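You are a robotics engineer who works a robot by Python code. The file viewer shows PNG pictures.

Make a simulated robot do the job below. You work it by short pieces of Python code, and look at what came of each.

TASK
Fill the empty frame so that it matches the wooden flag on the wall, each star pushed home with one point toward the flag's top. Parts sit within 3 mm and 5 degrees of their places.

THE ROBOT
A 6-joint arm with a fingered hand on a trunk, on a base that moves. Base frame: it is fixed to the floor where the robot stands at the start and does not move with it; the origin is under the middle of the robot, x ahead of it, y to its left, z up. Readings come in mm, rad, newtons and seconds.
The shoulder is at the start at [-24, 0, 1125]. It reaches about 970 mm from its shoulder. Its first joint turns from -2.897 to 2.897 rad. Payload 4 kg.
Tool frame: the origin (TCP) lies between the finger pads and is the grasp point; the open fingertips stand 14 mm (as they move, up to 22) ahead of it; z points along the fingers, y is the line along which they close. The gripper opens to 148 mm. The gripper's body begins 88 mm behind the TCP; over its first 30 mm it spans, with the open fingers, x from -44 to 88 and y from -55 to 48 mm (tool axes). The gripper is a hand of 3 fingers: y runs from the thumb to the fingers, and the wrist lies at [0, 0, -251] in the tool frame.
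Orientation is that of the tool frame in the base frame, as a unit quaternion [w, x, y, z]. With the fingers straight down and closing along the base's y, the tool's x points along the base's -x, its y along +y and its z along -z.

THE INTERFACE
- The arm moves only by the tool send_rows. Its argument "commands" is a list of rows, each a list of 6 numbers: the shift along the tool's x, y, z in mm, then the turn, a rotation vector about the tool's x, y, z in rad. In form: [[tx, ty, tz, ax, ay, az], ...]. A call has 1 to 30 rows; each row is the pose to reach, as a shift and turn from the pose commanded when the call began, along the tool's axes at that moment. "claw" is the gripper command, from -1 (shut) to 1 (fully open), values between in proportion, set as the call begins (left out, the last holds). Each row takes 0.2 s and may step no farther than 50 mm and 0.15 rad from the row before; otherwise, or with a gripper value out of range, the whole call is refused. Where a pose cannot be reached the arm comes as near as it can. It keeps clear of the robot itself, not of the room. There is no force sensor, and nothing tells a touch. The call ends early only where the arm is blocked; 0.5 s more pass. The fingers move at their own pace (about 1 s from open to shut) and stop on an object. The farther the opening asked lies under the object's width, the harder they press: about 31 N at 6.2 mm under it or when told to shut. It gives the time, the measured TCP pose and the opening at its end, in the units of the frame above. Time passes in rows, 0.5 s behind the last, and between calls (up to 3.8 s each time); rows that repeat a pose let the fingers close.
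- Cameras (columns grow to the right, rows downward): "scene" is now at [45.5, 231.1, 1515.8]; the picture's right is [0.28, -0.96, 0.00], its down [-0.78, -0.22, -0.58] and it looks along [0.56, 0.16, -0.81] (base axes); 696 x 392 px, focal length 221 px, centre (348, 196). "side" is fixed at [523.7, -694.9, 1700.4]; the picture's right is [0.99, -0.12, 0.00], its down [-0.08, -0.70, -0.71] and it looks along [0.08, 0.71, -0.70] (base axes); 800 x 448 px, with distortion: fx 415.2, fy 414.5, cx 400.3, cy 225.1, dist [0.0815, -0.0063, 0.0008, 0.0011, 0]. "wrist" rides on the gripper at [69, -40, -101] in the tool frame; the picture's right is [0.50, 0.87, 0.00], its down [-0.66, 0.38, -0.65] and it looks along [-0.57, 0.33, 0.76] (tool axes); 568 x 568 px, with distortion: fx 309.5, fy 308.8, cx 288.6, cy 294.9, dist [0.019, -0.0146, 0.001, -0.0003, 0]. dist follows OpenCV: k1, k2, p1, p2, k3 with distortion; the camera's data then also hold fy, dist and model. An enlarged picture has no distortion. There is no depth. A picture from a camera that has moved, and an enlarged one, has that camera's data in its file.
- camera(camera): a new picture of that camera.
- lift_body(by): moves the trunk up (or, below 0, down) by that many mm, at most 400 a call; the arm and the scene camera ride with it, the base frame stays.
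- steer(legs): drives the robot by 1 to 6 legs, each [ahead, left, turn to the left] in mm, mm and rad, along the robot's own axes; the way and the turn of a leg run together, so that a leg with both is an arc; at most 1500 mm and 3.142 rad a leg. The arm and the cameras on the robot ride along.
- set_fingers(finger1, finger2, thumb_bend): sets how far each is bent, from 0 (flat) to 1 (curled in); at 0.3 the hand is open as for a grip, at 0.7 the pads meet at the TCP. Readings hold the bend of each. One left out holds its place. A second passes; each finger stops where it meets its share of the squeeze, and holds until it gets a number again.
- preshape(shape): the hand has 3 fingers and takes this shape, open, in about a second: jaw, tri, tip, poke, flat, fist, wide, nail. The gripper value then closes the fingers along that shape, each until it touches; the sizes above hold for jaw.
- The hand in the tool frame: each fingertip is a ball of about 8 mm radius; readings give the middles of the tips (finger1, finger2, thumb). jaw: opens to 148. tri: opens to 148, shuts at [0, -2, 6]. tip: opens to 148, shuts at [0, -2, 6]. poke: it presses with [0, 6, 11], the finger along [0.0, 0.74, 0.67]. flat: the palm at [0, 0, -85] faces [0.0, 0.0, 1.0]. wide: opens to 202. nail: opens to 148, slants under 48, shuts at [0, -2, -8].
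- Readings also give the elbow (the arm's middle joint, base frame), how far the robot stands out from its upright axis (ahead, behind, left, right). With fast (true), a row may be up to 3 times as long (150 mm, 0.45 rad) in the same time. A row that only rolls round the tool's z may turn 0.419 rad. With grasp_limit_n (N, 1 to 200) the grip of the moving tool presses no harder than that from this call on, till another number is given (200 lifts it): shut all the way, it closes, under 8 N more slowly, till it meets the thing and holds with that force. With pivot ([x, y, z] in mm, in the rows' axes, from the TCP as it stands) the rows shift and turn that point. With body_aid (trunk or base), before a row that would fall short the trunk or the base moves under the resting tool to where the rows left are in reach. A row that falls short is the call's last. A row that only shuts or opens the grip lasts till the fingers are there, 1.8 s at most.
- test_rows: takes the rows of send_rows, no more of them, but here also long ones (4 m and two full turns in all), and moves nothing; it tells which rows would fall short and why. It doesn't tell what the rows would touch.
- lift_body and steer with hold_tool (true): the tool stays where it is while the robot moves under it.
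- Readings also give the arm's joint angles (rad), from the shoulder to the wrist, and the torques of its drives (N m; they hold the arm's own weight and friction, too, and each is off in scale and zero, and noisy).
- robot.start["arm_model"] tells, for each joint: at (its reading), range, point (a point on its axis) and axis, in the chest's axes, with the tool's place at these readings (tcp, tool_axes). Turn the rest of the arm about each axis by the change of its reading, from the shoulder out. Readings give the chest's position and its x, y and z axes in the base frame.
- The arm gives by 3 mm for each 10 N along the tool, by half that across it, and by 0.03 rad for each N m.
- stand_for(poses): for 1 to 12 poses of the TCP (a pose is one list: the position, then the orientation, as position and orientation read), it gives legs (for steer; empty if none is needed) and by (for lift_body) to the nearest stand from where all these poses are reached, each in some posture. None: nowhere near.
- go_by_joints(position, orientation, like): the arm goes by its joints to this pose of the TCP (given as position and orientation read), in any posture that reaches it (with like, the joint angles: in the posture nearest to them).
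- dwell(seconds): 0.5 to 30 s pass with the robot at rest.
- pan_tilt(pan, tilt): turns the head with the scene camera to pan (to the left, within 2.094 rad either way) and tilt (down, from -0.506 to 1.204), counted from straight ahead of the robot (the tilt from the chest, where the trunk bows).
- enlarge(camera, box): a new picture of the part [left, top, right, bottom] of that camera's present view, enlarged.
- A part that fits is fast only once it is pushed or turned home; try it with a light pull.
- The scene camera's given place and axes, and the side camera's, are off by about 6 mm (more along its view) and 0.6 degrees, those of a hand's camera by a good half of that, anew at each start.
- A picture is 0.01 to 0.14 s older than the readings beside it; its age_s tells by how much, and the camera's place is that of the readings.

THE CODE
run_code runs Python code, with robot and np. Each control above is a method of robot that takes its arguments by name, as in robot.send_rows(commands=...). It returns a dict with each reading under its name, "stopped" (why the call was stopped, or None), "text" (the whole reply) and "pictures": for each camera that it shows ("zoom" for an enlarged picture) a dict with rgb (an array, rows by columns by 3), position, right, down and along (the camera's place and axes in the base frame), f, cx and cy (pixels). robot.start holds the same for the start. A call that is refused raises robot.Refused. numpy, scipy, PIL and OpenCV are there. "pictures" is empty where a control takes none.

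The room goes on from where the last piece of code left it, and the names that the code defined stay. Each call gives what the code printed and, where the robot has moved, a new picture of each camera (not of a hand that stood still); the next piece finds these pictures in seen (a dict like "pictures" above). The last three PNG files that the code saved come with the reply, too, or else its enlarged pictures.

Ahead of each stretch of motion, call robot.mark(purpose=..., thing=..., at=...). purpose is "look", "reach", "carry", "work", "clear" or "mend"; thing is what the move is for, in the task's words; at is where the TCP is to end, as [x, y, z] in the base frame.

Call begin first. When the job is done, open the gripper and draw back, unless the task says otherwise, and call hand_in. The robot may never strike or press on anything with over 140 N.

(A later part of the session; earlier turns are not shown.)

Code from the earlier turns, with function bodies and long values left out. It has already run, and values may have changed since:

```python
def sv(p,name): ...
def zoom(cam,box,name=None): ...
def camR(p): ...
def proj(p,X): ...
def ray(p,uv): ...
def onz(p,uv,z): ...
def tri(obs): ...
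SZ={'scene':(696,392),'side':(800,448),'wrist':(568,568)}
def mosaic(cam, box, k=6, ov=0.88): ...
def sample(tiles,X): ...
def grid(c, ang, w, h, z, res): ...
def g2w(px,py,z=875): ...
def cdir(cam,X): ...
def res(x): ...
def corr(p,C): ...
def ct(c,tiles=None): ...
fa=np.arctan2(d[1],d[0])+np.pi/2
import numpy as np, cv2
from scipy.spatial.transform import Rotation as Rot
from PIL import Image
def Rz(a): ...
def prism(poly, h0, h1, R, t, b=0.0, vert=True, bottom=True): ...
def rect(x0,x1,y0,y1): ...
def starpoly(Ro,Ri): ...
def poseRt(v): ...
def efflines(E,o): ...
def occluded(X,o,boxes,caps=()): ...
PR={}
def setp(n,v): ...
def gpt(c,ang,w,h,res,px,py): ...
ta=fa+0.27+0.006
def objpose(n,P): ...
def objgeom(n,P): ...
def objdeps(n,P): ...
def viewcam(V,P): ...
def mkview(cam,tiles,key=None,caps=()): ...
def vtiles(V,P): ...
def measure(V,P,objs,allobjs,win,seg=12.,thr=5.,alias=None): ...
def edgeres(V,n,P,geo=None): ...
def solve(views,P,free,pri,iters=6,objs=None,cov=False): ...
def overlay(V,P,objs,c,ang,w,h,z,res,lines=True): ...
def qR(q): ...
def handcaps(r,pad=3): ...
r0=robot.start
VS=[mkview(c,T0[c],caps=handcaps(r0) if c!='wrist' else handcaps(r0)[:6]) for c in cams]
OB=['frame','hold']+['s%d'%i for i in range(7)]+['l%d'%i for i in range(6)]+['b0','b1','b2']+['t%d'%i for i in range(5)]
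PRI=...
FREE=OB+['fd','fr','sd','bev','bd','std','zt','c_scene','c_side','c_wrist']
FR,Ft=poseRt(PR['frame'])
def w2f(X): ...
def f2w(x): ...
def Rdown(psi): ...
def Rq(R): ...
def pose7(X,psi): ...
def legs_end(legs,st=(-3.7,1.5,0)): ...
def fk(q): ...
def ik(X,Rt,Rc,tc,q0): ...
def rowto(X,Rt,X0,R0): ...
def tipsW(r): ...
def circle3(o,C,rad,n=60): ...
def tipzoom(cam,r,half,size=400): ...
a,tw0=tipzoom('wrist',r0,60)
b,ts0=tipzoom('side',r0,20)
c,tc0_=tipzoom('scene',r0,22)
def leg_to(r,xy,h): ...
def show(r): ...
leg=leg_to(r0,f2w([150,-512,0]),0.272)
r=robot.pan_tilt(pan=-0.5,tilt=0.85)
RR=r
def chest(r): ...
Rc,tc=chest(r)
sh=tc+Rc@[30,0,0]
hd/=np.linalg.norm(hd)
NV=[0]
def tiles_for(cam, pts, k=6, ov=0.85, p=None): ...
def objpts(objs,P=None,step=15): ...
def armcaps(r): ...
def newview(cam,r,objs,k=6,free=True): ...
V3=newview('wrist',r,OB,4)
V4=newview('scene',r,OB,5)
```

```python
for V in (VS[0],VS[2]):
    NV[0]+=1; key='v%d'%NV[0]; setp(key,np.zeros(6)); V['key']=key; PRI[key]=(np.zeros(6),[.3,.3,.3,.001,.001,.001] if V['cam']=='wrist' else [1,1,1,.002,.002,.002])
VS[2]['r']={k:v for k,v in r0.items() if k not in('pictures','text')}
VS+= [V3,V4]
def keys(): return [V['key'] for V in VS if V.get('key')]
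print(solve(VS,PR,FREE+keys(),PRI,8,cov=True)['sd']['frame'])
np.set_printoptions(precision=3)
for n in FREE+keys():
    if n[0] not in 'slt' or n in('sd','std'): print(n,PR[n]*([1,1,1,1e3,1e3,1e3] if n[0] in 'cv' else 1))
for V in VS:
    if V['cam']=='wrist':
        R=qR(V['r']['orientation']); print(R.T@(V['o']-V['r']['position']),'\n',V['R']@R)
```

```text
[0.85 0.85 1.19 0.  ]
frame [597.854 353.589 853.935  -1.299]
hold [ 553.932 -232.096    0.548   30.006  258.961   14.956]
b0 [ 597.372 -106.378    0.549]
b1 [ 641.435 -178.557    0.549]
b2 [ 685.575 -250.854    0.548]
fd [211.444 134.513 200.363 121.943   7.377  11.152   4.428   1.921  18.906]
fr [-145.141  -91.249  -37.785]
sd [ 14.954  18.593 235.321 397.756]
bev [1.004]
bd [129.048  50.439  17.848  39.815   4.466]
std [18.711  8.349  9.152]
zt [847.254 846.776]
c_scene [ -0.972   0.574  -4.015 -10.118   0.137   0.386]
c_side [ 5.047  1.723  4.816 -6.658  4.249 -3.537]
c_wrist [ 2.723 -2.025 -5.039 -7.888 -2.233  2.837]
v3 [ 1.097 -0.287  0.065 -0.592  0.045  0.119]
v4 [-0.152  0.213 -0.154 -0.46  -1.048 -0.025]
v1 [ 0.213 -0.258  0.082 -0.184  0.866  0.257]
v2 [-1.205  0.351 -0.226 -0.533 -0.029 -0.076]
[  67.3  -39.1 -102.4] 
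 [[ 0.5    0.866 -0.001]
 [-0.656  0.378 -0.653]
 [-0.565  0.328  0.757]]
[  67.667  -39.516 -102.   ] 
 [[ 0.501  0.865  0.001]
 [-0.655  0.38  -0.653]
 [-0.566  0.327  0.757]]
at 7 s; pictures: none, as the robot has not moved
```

```python
from scipy.spatial.transform import Slerp
ST={'X':np.array(RR['position'],float),'R':qR(RR['orientation']),'r':RR}
def path_rows(wps,vmax=48,wmax=0.145,first=16,last=8,rad=25):
    """wps: list of (X,R or None); smooth path from the commanded pose, corners rounded"""
    Pn=[ST['X']]+[np.array(w[0],float) for w in wps]
    Rn=[ST['R']]
    for w in wps: Rn.append(w[1] if w[1] is not None else Rn[-1])
    k=vmax/wmax
    seg=[max(np.linalg.norm(Pn[i+1]-Pn[i]),k*Rot.from_matrix(Rn[i].T@Rn[i+1]).magnitude(),1e-6) for i in range(len(wps))]
    S=np.r_[0,np.cumsum(seg)]; L=S[-1]; Pn=np.array(Pn); sl=Slerp(S,Rot.from_matrix(np.array(Rn)))
    n=1
    while True:
        st=np.minimum(vmax,np.minimum(first*1.9**np.arange(n),last*1.9**np.arange(n)[::-1]))
        if st.sum()>=L: break
        n+=1
    ss=np.cumsum(st*L/st.sum()); out=[]
    for s in ss:
        w=min(rad,s,L-s); u=np.clip(np.linspace(s-w,s+w,9),0,L)
        X=np.array([np.interp(u,S,Pn[:,j]).mean() for j in range(3)]); out.append((X,sl(u).mean().as_matrix()))
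    return out
def send(poses,claw=None,lim=None,test=False,**kw):
    r=None
    while poses:
        part,poses=poses[:30],poses[30:]
        rows=[rowto(X,R,ST['X'],ST['R']) for X,R in part]
        if test: return robot.test_rows(commands=rows)['text']
        a=dict(commands=rows,**kw)
        if claw is not None: a['claw']=float(claw)
        if lim is not None: a['grasp_limit_n']=lim
        r=robot.send_rows(**a); ST['r']=r; ST['X'],ST['R']=part[-1]
        if r['stopped']:
            print('STOPPED',r['stopped']); ST['X']=np.array(r['position'],float); ST['R']=qR(r['orientation']); break
    return r
def cl(w): return w/74-1
def err(r=None):
    r=r or ST['r']; e=np.array(r['position'])-ST['X']; a=Rot.from_matrix(qR(r['orientation'])@ST['R'].T).as_rotvec()
    print('t',r['time'],'pos',r['position'],'err',e.round(2),(a*1e3).round(1),'w',r['gripper_width'],'tips',r['fingertips'],'chest',r['chest position'][2])
def frame():
    global FR,Ft
    FR,Ft=poseRt(PR['frame'])
frame()
Rb,tb=objpose('b2',PR); psi=PR['b2'][2]
G=tb+Rb@[0,11.1,PR['bd'][2]+2]
robot.mark(purpose='reach',thing='blue block',at=G.tolist())
H=G+[0,0,45]
ps_=path_rows([(H+[-20,15,50],Rdown(psi)),(H,None)])
print(len(ps_),send(ps_,test=True))
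r=send(ps_,claw=cl(88)); err(); print(r['joint angles'])
```

```text
11 every row is in reach
fingertips at the last pose, as now bent (base frame): [[598.0, -243.0, 906.0], [719.0, -168.0, 906.0], [723.0, -310.0, 906.0]]
t 9.3 pos [679.2, -241.6, 911.9] err [-0.59 -0.22 -0.2 ] [3.3 3.  0.5] w 87.7 tips [[44.3, 26.1, 5.7], [-45.5, 26.0, 5.5], [0.5, -51.8, 6.1]] chest 1128.4
[0.59, 0.937, 0.0, 0.976, 0.082, 1.124, -2.58]
at 9 s; pictures: scene, wrist, side
```

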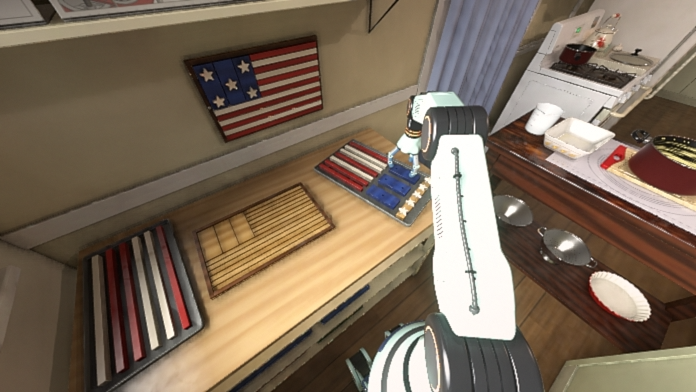

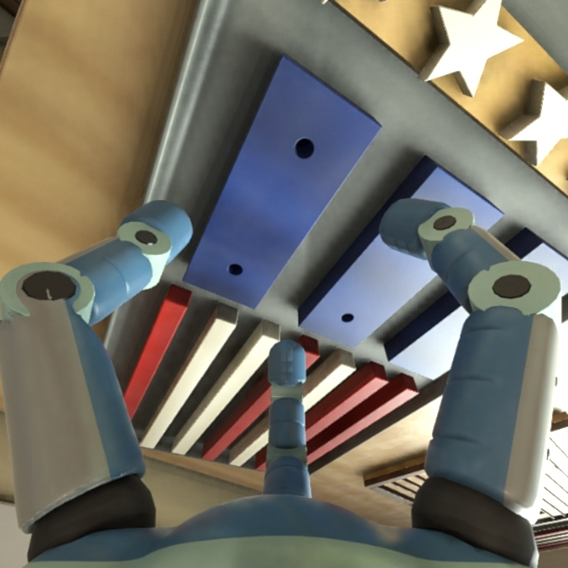

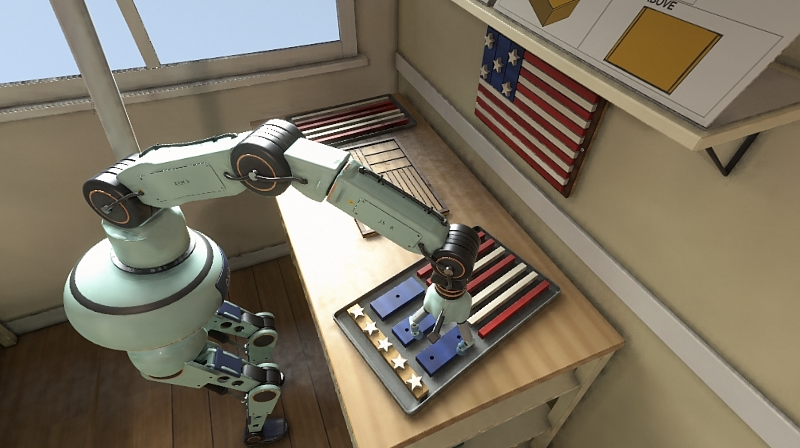

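```python
def lock(V,objs,wins=(3,1.5,0.9),P=None):
    P=P or PR
    for win in wins:
        measure(V,P,objs,OB,win); inf=solve([V],P,[V['key']],{V['key']:(np.zeros(6),[3,3,3,.006,.006,.006])},5)
    print('lock',V['cam'],inf,P[V['key']]*[1,1,1,1e3,1e3,1e3])
V5=newview('wrist',r,OB[1:9]+OB[15:],3); lock(V5,OB,(4,2,1,0.7)); VS.append(V5)
print(solve(VS,PR,FREE+keys(),PRI,8,cov=True)['sd']['c_wrist'])
def rep():
    for n in FREE+keys():
        if n[0] not in 'slt' or n in('sd','std'): print(n,PR[n]*([1,1,1,1e3,1e3,1e3] if n[0] in 'cv' else 1))
rep()
R=qR(r['orientation']); print(R.T@(V5['o']-r['position']))
a,tw1=tipzoom('wrist',r,60); b,ts1=tipzoom('side',r,14); c,tc1=tipzoom('scene',r,11)
Image.fromarray(np.vstack([a,b,c])).save('a.png')
Image.fromarray(overlay(V5,PR,OB,[670,-200],ta,320,320,865,0.3,False)).save('b.png')
```

```text
lock wrist {'n': 432, 'med': 0.116} [-0.983  0.285 -1.566  1.938  3.376  0.711]
[0.784 0.916 1.09  0.001 0.001 0.001]
frame [596.35  354.227 853.245  -1.299]
hold [ 552.931 -232.558    0.549   30.039  259.334   15.051]
b0 [ 596.309 -106.607    0.55 ]
b1 [ 640.511 -178.841    0.55 ]
b2 [ 684.758 -251.201    0.549]
fd [211.861 134.721 200.75  122.131   7.392  12.293   4.438   1.923  18.934]
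fr [-145.437  -91.439  -37.871]
sd [ 15.007  18.605 235.652 398.438]
bev [1.005]
bd [129.247  50.436  17.956  39.872   4.499]
std [18.707  8.346  9.236]
zt [846.454 846.109]
c_scene [ -0.66    1.515  -5.805 -10.583  -0.624  -0.303]
c_side [ 4.765  2.58   3.612 -6.294  3.419 -4.08 ]
c_wrist [ 2.738 -3.024 -6.276 -7.224 -0.641  2.332]
v3 [ 0.535 -0.013 -0.043 -0.558 -0.098  0.129]
v4 [-0.224 -0.051 -0.002 -0.912 -1.571 -0.135]
v1 [ 0.537 -0.274  0.417 -0.591  0.371  0.263]
v2 [-0.609  0.182 -0.189 -0.618  0.029 -0.163]
v5 [-0.251  0.257 -0.506  0.914  1.148  0.061]
[  66.948  -38.384 -101.213]
at 9 s; pictures: a.png, b.png
```

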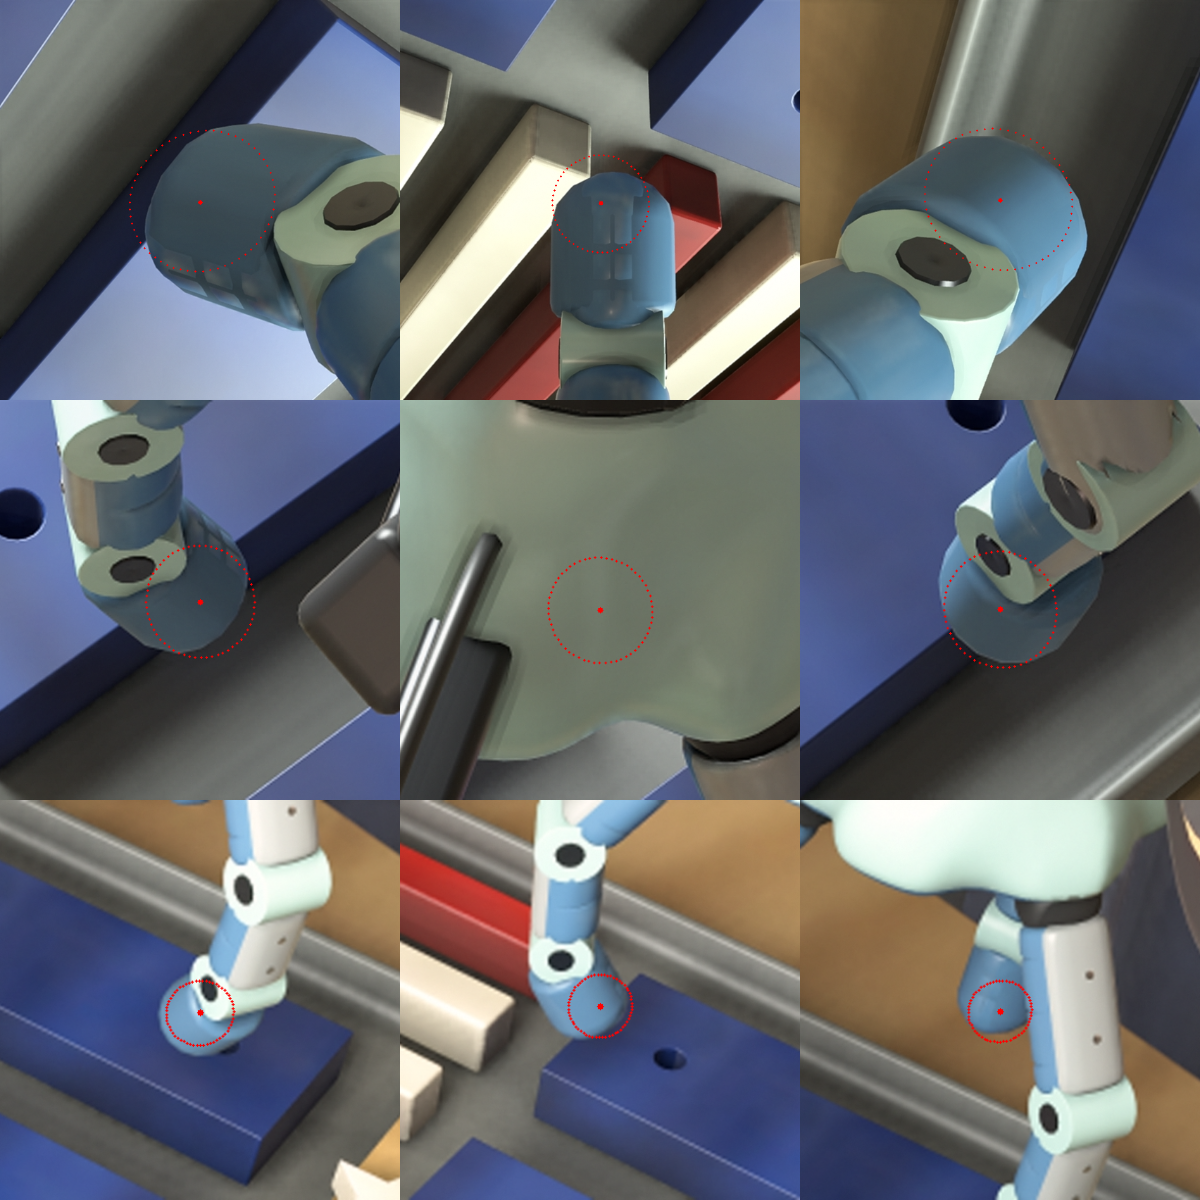

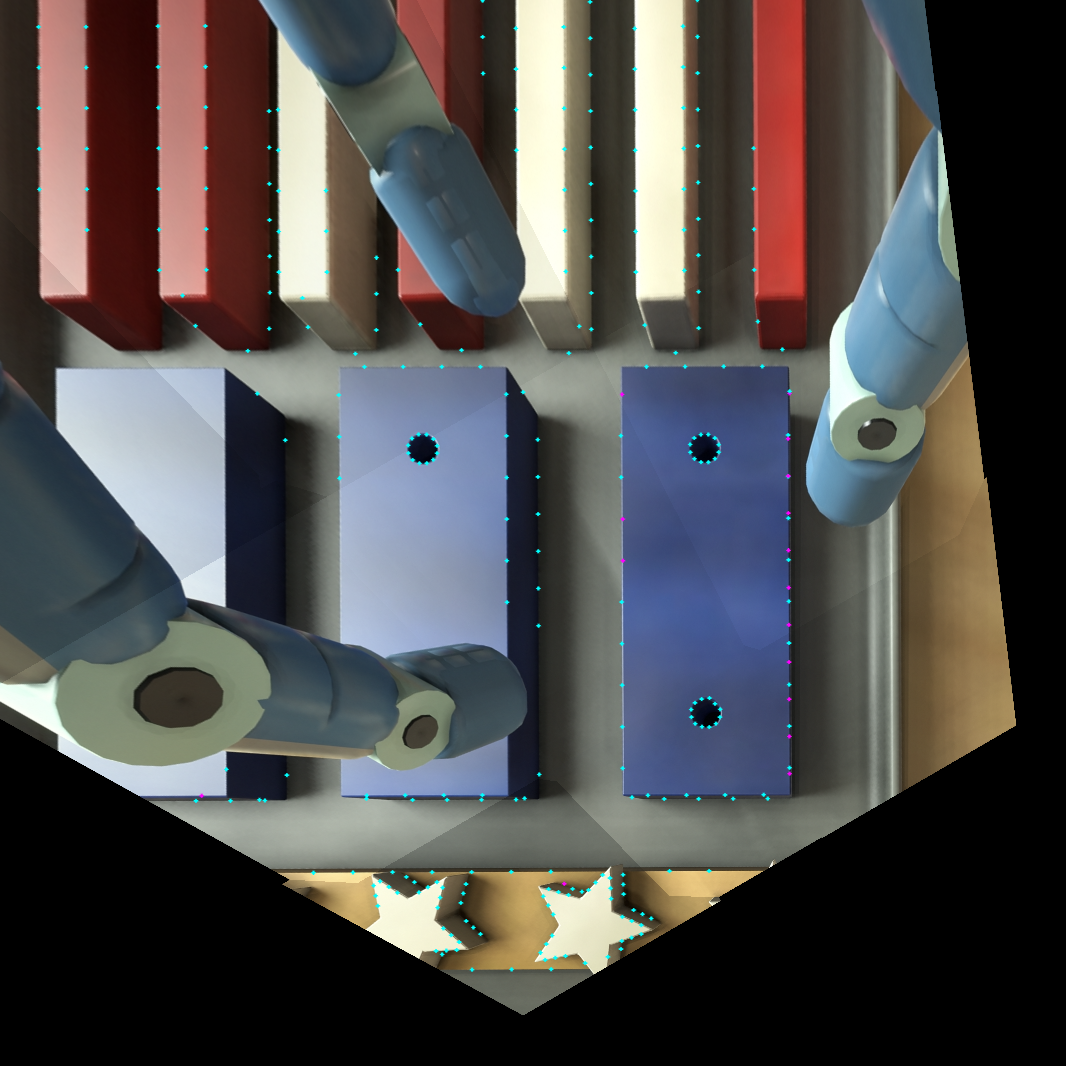

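```python
frame()
Rb,tb=objpose('b2',PR); psi=PR['b2'][2]
G=tb+Rb@[0,10.5,PR['bd'][2]+1.5]
r=send(path_rows([(G,Rdown(psi))],last=5)); err()
r=send([(ST['X'],ST['R'])],claw=-1,lim=12); err(); print(r['bend'])
a,_=tipzoom('wrist',r,60); b,_=tipzoom('side',r,14); c,_=tipzoom('scene',r,11)
Image.fromarray(np.vstack([a,b,c])).save('a.png')
```

```text
t 10.4 pos [679.3, -240.9, 866.7] err [0.02 1.35 0.79] [ 1.4  2.5 -0.6] w 87.7 tips [[44.3, 26.1, 5.7], [-45.5, 26.0, 5.5], [0.5, -51.8, 6.1]] chest 1128.4
t 11.7 pos [679.4, -241.0, 867.0] err [0.12 1.25 1.09] [ 1.9  0.5 -0.6] w 68.1 tips [[35.4, 21.1, 5.5], [-34.3, 20.0, 6.0], [-1.0, -43.6, 6.5]] chest 1128.4
[0.52, 0.53, 0.5]
at 12 s; pictures: scene, wrist, side, a.png
```

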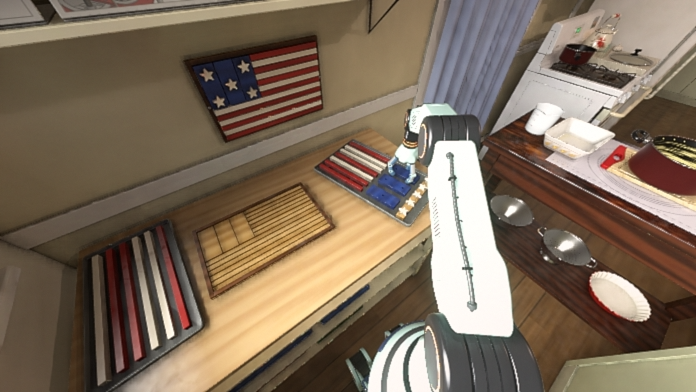

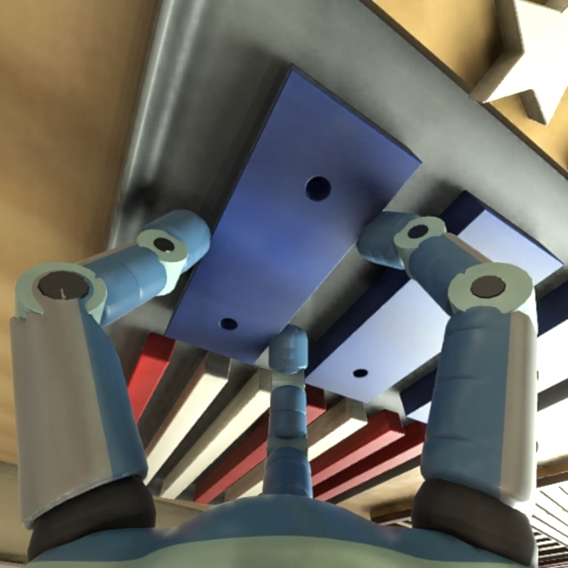

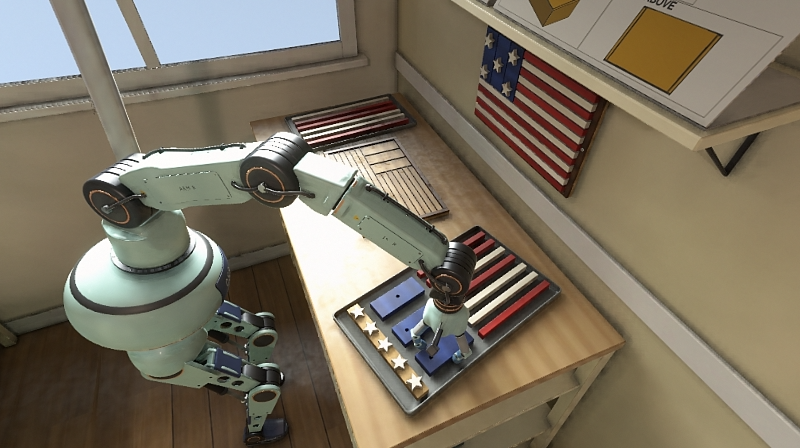

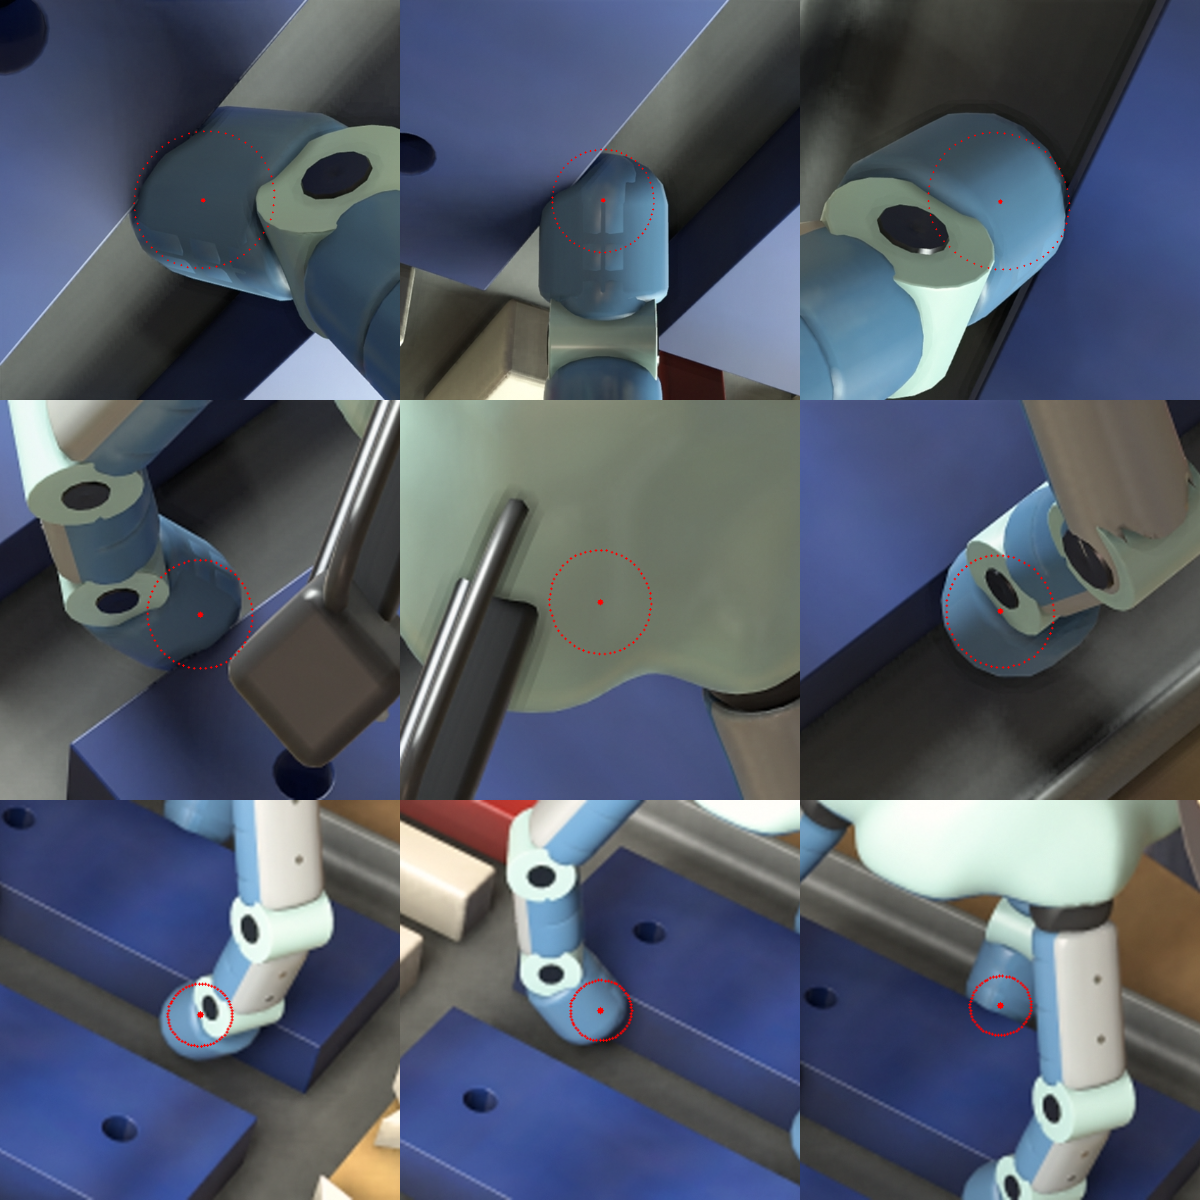

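```python
LOG=[]
def full6(n,P=None):
    P=P or PR; v=P[n]
    if len(v)==3: return np.array([v[0],v[1],P['zt'][1 if n[0]=='l' else 0],v[2],0,0])
    return np.r_[v,np.zeros(6-len(v))]
def Rt2v(R,t):
    yaw=np.arctan2(R[1,0],R[0,0])
    for _ in range(3):
        rv=Rot.from_matrix(Rz(-yaw)@R).as_rotvec(); yaw+=rv[2]
    return np.r_[t,yaw,rv[:2]]
CUR={n:v.copy() for n,v in PR.items()}   # present state of the room
def sync():
    for n in ['fd','fr','sd','bev','bd','std','zt','c_scene','c_side','c_wrist']: CUR[n]=PR[n].copy()
def view(cam,objs,k=None,r=None):
    r=r or ST['r']; k=k or (3 if cam=='wrist' else 6)
    tl=tiles_for(cam,objpts(objs,CUR),k)
    if not tl: return None
    NV[0]+=1; key='v%d'%NV[0]; CUR[key]=np.zeros(6)
    V=mkview(cam,tl,key,handcaps(r)[:6] if cam=='wrist' else handcaps(r)+armcaps(r)); V['r']={k:v for k,v in r.items() if k not in('pictures','text')}
    V['cmd']=(ST['X'].copy(),ST['R'].copy()); return V
def lockv(V,objs,wins=(2.5,1.2,0.7),sg=None):
    sg=sg if sg is not None else {'wrist':[1,1,1,.003,.003,.003],'scene':[2,2,2,.003,.003,.003],'side':[.2,.2,.2,.0003,.0003,.0003]}[V['cam']]
    for win in wins:
        measure(V,CUR,objs,OB,win)
        if not any(n in V['M'] for n in objs): print('no lock',V['cam']); return
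        inf=solve([V],CUR,[V['key']],{V['key']:(np.zeros(6),sg)},4,objs=objs)
    print(' lock',V['cam'],inf,(CUR[V['key']]*[1,1,1,1e3,1e3,1e3]).round(2))
def fitobj(Vs,n,wins=(2.5,1.2,0.7),sg=(2,2,2,.03,.05,.03)):
    mu=CUR[n].copy()
    for win in wins:
        for V in Vs: measure(V,CUR,[n],OB,win)
        inf=solve(Vs,CUR,[n],{n:(mu,np.array(sg)[:len(mu)])},4,objs=[n],cov=True)
    print(' fit',n,inf['n'],inf['med'],[len(V['M'].get(n,[])) for V in Vs],'moved',((CUR[n]-mu)*[1,1,1,1e3,1e3,1e3][:len(mu)]).round(2),'sd',(inf['sd'][n]*[1,1,1,1e3,1e3,1e3][:len(mu)]).round(2))
def toolpose(V,P=None):
    # the tool's pose as seen by the locked hand camera
    P=P or CUR; o,R=viewcam(V,P); Q={'c_wrist':P['c_wrist']}; o0,R0=viewcam(dict(cam='wrist',o=CAMo,R=CAMR),Q)
    Rt=R.T@R0; return o-Rt@o0,Rt
CAMo=np.array([67.3,-39.0,-101.9]); CAMR=camR(dict(right=[.5,.866,0],down=[-.6556,.3785,-.6533],along=[-.5658,.3267,.7571]))
def verr(V):
    X,R=toolpose(V); e=X-V['cmd'][0]; a=Rot.from_matrix(R@V['cmd'][1].T).as_rotvec(); print(' tool seen-cmd',e.round(2),(a*1e3).round(1)); return e,a
def near(X,rad,ex=()): return [n for n in OB if n not in ex and np.linalg.norm(objpts([n],CUR,30)[:,:2]-X[:2],axis=1).min()<rad]
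n='b2'; CUR[n]=full6(n,CUR)
st=near(ST['X'],200,[n]); V=view('wrist',st+[n]); lockv(V,st); verr(V); fitobj([V],n); V['st']={m:CUR[m].copy() for m in st}; LOG.append(V)
Xt,Rt=toolpose(V); Ro,to=poseRt(CUR[n]); HELD=(Rt.T@Ro,Rt.T@(to-Xt)); print(HELD[1],Rot.from_matrix(HELD[0]).as_rotvec())
def slotpose(n,idx):
    ox,oy,ix,iy,bh,bb,rh,rw,pt=CUR['fd']; fr=CUR['fr']; FR,Ft=poseRt(CUR['frame'])
    if n[0]=='b':
        xs=[-ix,fr[0]-rw/2,fr[0]+rw/2,fr[1]-rw/2,fr[1]+rw/2,fr[2]-rw/2]; p=[(fr[1]+fr[0])/2+(idx-1)*(fr[2]-fr[0])/2,3*pt,0]; a=np.pi/2
    else:
        p=[(fr[2]+rw/2+ix)/2 if n[0]=='s' else 0,(7-idx)*pt,0]; a=0
    return FR@Rz(a),Ft+FR@p
print([w2f(slotpose('b0',i)[1]) for i in range(3)])
def toolfor(Ro,to): 
    Rt=Ro@HELD[0].T; return to-Rt@HELD[1],Rt
Rs,ts=slotpose(n,2); X1,R1=toolfor(Rs,ts)
robot.mark(purpose='carry',thing='blue block',at=X1.tolist())
Hh=X1+[0,0,13]; R1=Rdown(np.arctan2(-R1[0,1],R1[1,1]))
ps_=path_rows([(ST['X']+[0,0,45],None),(Hh+[0,0,28],R1),(Hh,None)],first=10,last=6)
print(len(ps_),send(ps_,test=True).split('\n')[0])
r=send(ps_); err()
```

```text
lock wrist {'n': 96, 'med': 0.167} [ 0.79  1.06 -1.29 -2.05  4.28  7.85]
 tool seen-cmd [ 0.56  1.   -0.5 ] [ 7.6  7.6 -4.2]
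 fit b2 48 0.065 [48] moved [ -1.71   1.03  -0.71 -11.16  -2.92   3.03] sd [0.06 0.09 0.12 1.11 4.68 2.08]
[ 1.836 -9.507 19.57 ] [ 0.011 -3.141 -0.021]
[array([-172.221,   56.802,    0.   ]), array([-118.438,   56.802,    0.   ]), array([-64.655,  56.802,   0.   ])]
20 every row is in reach
t 16.1 pos [632.2, 441.1, 886.0] err [-0.68 -0.06  0.06] [ 4.5 -3.4  7.7] w 58.1 tips [[22.7, 19.6, 3.5], [-23.0, 19.3, 3.3], [-0.1, -42.2, 5.6]] chest 1128.4
at 16 s; pictures: scene, wrist, side, 188_zoom.png, 189_zoom.png, 190_zoom.png
```

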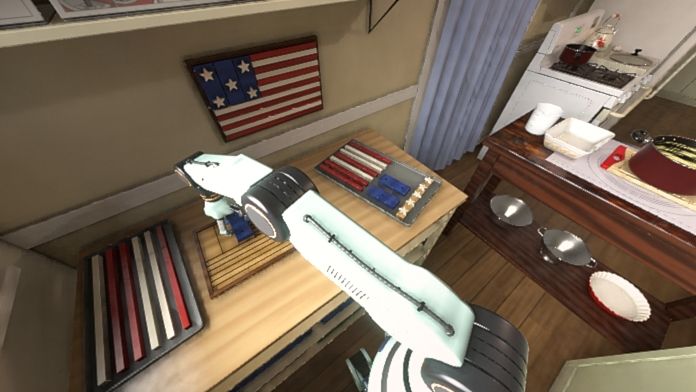

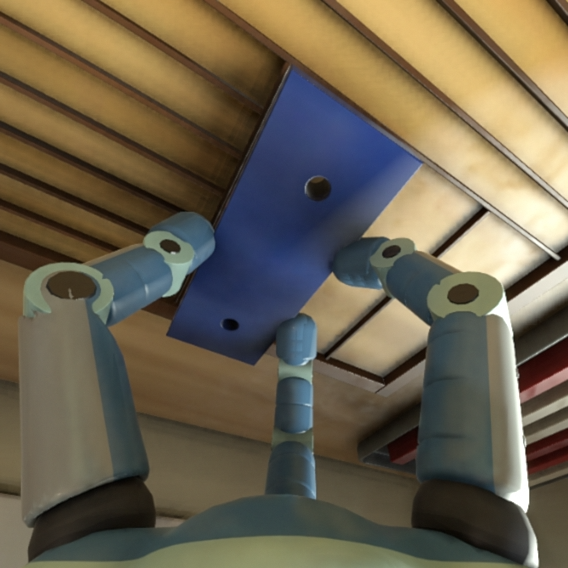

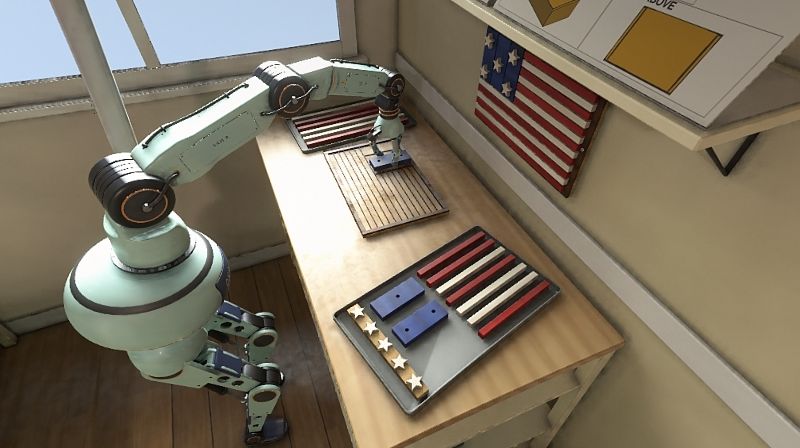

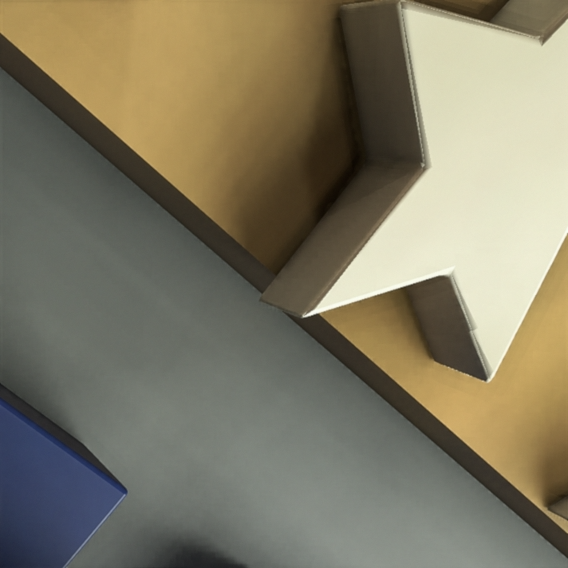

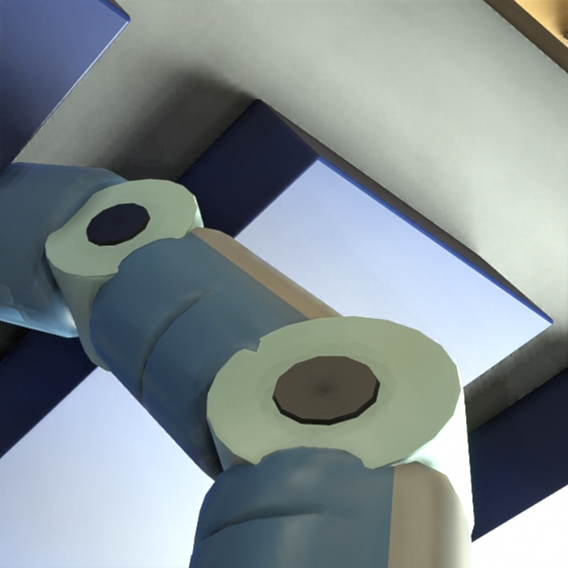

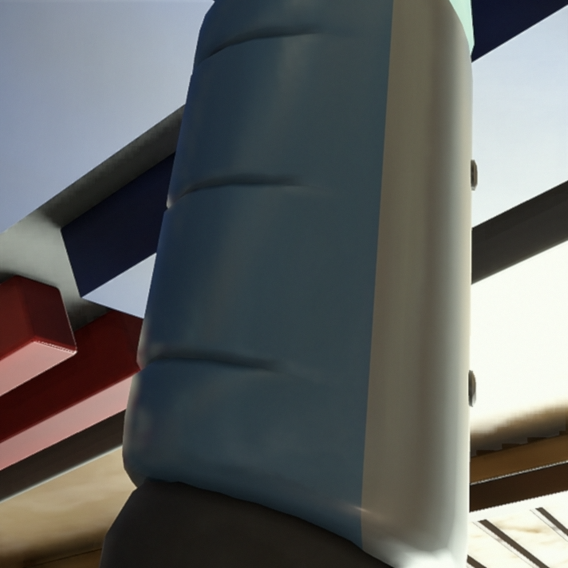

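```python
def predict(n):
    r=ST['r']; R=qR(r['orientation']); CUR[n]=Rt2v(R@HELD[0],np.array(r['position'])+R@HELD[1])
def hovermeas(n,st=None,cams_=('wrist','side','scene'),wins=(3,1.5,0.8,0.6)):
    st=st or ['frame']; Vs=[]
    for c in cams_:
        V=view(c,st+[n])
        if V is None: continue
        lockv(V,st); V['st']={m:CUR[m].copy() for m in st}
        if c=='wrist':
            verr(V); Xt,Rt=toolpose(V); CUR[n]=Rt2v(Rt@HELD[0],Xt+Rt@HELD[1])
        Vs.append(V)
    fitobj(Vs,n,wins); return Vs
def relslot(n,idx):
    Rs,ts=slotpose(n,idx); Ro,to=poseRt(CUR[n])
    if (Rs.T@Ro)[0,0]<0: Ro=Ro@Rz(np.pi)
    d=Rs.T@(to-ts); a=Rot.from_matrix(Rs.T@Ro).as_rotvec(); print(' in slot axes: along,across,up',d.round(2),'roll,pitch,yaw mrad',(a*1e3).round(1)); return d,a
def pics(Vs,n,w=200,h=200,res=0.3,name='a.png',lines=False,ang=None,c=None,vert=False):
    c=CUR[n][:2] if c is None else c
    ims=[overlay(V,CUR,[m for m in V['M']],c,fa if ang is None else ang,w,h,full6(n,CUR)[2]+18,res,lines) for V in Vs]
    Image.fromarray((np.vstack if vert else np.hstack)(ims)).save(name)
predict(n); Vs=hovermeas(n); relslot(n,2); LOG.append(Vs[0]); pics(Vs,n,150,190,0.3)
Xt,Rt=toolpose(Vs[0]); Ro,to=poseRt(CUR[n]); print(Rt.T@(to-Xt),Rot.from_matrix(Rt.T@Ro).as_rotvec())
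a,_=tipzoom('wrist',r,60); b,_=tipzoom('side',r,11)
Image.fromarray(np.vstack([a,b])).save('b.png')
```

```text
lock wrist {'n': 152, 'med': 0.147} [  2.17  -0.7    0.57  -2.06 -10.98   0.8 ]
 tool seen-cmd [-1.47  1.3  -1.02] [ -1.3 -10.2  -1.3]
 lock side {'n': 1141, 'med': 0.114} [-0.34  0.12 -0.5   0.02  0.32 -0.3 ]
 lock scene {'n': 302, 'med': 0.089} [-0.54 -1.47 -0.09 -2.29  0.04 -0.92]
 fit b2 106 0.124 [53, 52, 1] moved [-0.12  0.69 -0.36  9.04 32.64 -1.08] sd [0.05 0.05 0.07 0.95 2.78 1.1 ]
 in slot axes: along,across,up [-0.84  2.01 11.77] roll,pitch,yaw mrad [ 15.3 -10.    7.7]
[ 1.77  -8.806 19.925] [ 0.003  3.141 -0.03 ]
at 16 s; pictures: a.png, b.png
```

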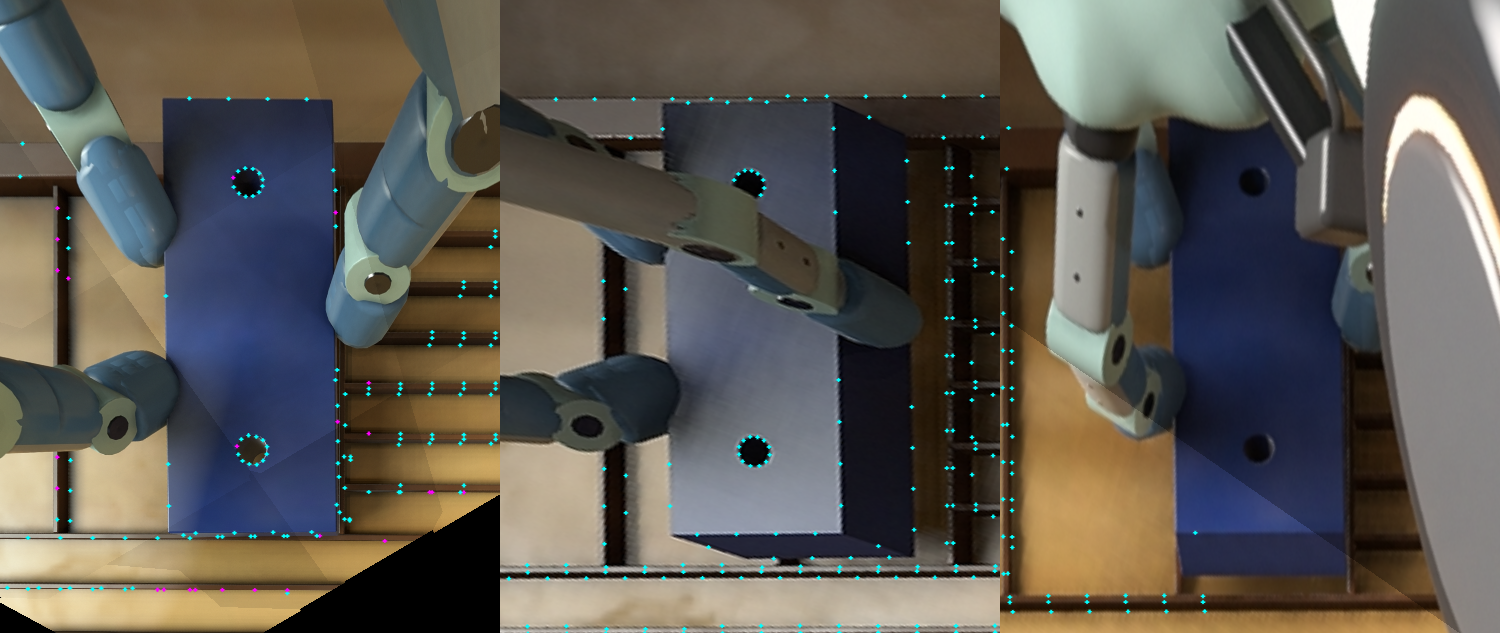

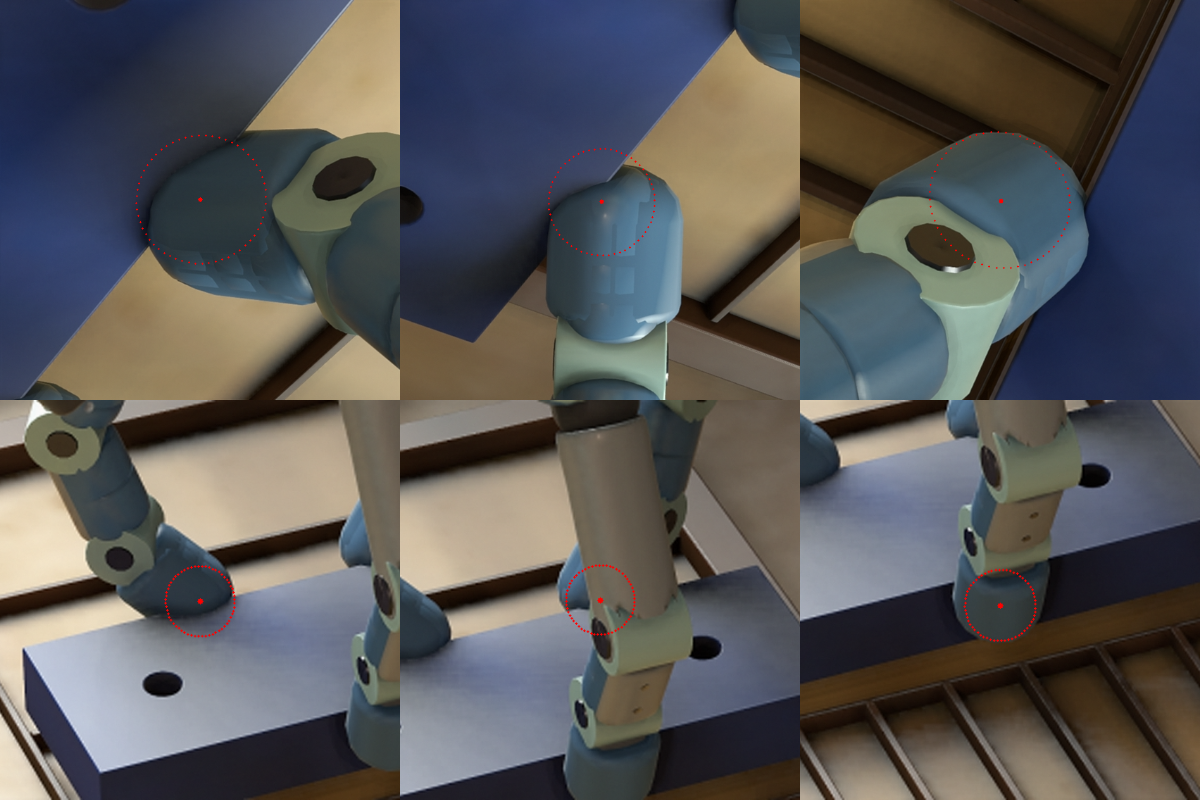

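```python
lib2=open('lib2.py').read()
lib2=lib2.replace("mg=min(2.0,L[i]*0.18); k=max(1,int(round((L[i]-2*mg)/(3.0 if n[0]=='t' else seg))))",
 "mg=min(2.0,L[i]*0.18); tt=np.clip((o-A[i])@e[i],0,L[i]); sgm=np.clip(np.linalg.norm(A[i]+e[i]*tt-o)/tiles[0]['f']*28,4,seg); k=max(1,int(round((L[i]-2*mg)/(3.0 if n[0]=='t' else sgm))))")
open('lib2.py','w').write(lib2); exec(lib2)
def handcaps(r,pad=1.5):
    R=qR(r['orientation']); t=np.array(r['position']); caps=[]
    for tip,dirn in zip(r['fingertips'],([.866,.5],[-.866,.5],[0,-1])):
        tip=np.array(tip,float); dn=np.array([*dirn,0]); rho=tip@dn; f=np.clip((82-rho)/60,0,1.2)
        j2=tip+dn*(3+11*f)+[0,0,-17+7*f]; j1=dn*(72-14*f)+[0,0,-42+6*f]; b=dn*42+[0,0,-95]
        caps+=[(t+R@tip,t+R@j2,9+pad),(t+R@j2,t+R@j1,9+pad),(t+R@j1,t+R@b,10+pad)]
    caps.append((t+R@[0,0,-125],t+R@[0,0,-250],50))
    return caps
def view(cam,objs,k=None,r=None):
    r=r or ST['r']; k=k or (2.5 if cam=='wrist' else 6)
    tl=tiles_for(cam,objpts(objs,CUR),k,0.75 if cam=='wrist' else 0.8)
    if not tl: return None
    NV[0]+=1; key='v%d'%NV[0]; CUR[key]=np.zeros(6)
    V=mkview(cam,tl,key,handcaps(r)[:9] if cam=='wrist' else handcaps(r)+armcaps(r)); V['r']={k:v for k,v in r.items() if k not in('pictures','text')}
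    V['cmd']=(ST['X'].copy(),ST['R'].copy()); return V
def drawv(V,objs=None,scale=2,P=None):
    P=P or CUR; p=dict(V['tiles'][0]); W,H=SZ[V['cam']]; o,R=viewcam(V,P); f=309.5*scale
    u,v=np.meshgrid(np.arange(W*scale)+.5,np.arange(H*scale)+.5); D=np.stack([(u-288.6*scale)/f,(v-294.9*scale)/f,np.ones_like(u)],-1)@R
    im=sample(vtiles(V,P),o+D*100).copy()
    for n in V['M']:
        if n not in P: continue
        M=V['M'][n]; r=edgeres(V,n,P)
        for row,rr in zip(M,r): cv2.circle(im,(int(row[1]/row[3]*f+288.6*scale),int(row[2]/row[3]*f+294.9*scale)),2,(0,255,255) if abs(rr)<2*row[4] else (255,0,255),-1)
    return im
keep=CUR[n].copy()
V=view('wrist',['frame',n]); lockv(V,['frame'],(3,2,1.2,.7,.5)); verr(V); measure(V,CUR,[n],OB,0.8)
Image.fromarray(drawv(V)).save('a.png'); Vs[0]=V
fitobj([V],n,(1,.6)); relslot(n,2); CUR[n]=keep.copy(); fitobj(Vs[1:2],n,(1,.6)); relslot(n,2); fitobj(Vs,n,(1,.6)); relslot(n,2)
```

```text
lock wrist {'n': 344, 'med': 0.156} [-0.16 -2.25  0.21 -9.02 -4.54  1.87]
 tool seen-cmd [-0.87 -0.2  -1.19] [  7.6 -11.    2.1]
 fit b2 108 0.06 [108] moved [ 0.46 -0.37 -0.18  3.63 36.08 -4.33] sd [0.04 0.04 0.1  0.63 2.73 1.72]
 in slot axes: along,across,up [-0.49  1.52 11.59] roll,pitch,yaw mrad [ 51.4 -14.1  11.3]
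 fit b2 52 0.063 [52] moved [-0.35 -0.46  0.15  2.53 -0.09  5.  ] sd [0.14 1.21 0.87 3.52 3.98 2.76]
 in slot axes: along,across,up [-1.3   1.66 11.92] roll,pitch,yaw mrad [15.2 -5.  10.2]
 fit b2 151 0.151 [102, 48, 1] moved [-0.48 -0.47  1.14 -0.62 35.86 -0.02] sd [0.04 0.04 0.07 0.64 2.59 1.18]
 in slot axes: along,across,up [-1.89  1.33 13.06] roll,pitch,yaw mrad [51.1 -4.9  9.6]
at 16 s; pictures: a.png
```

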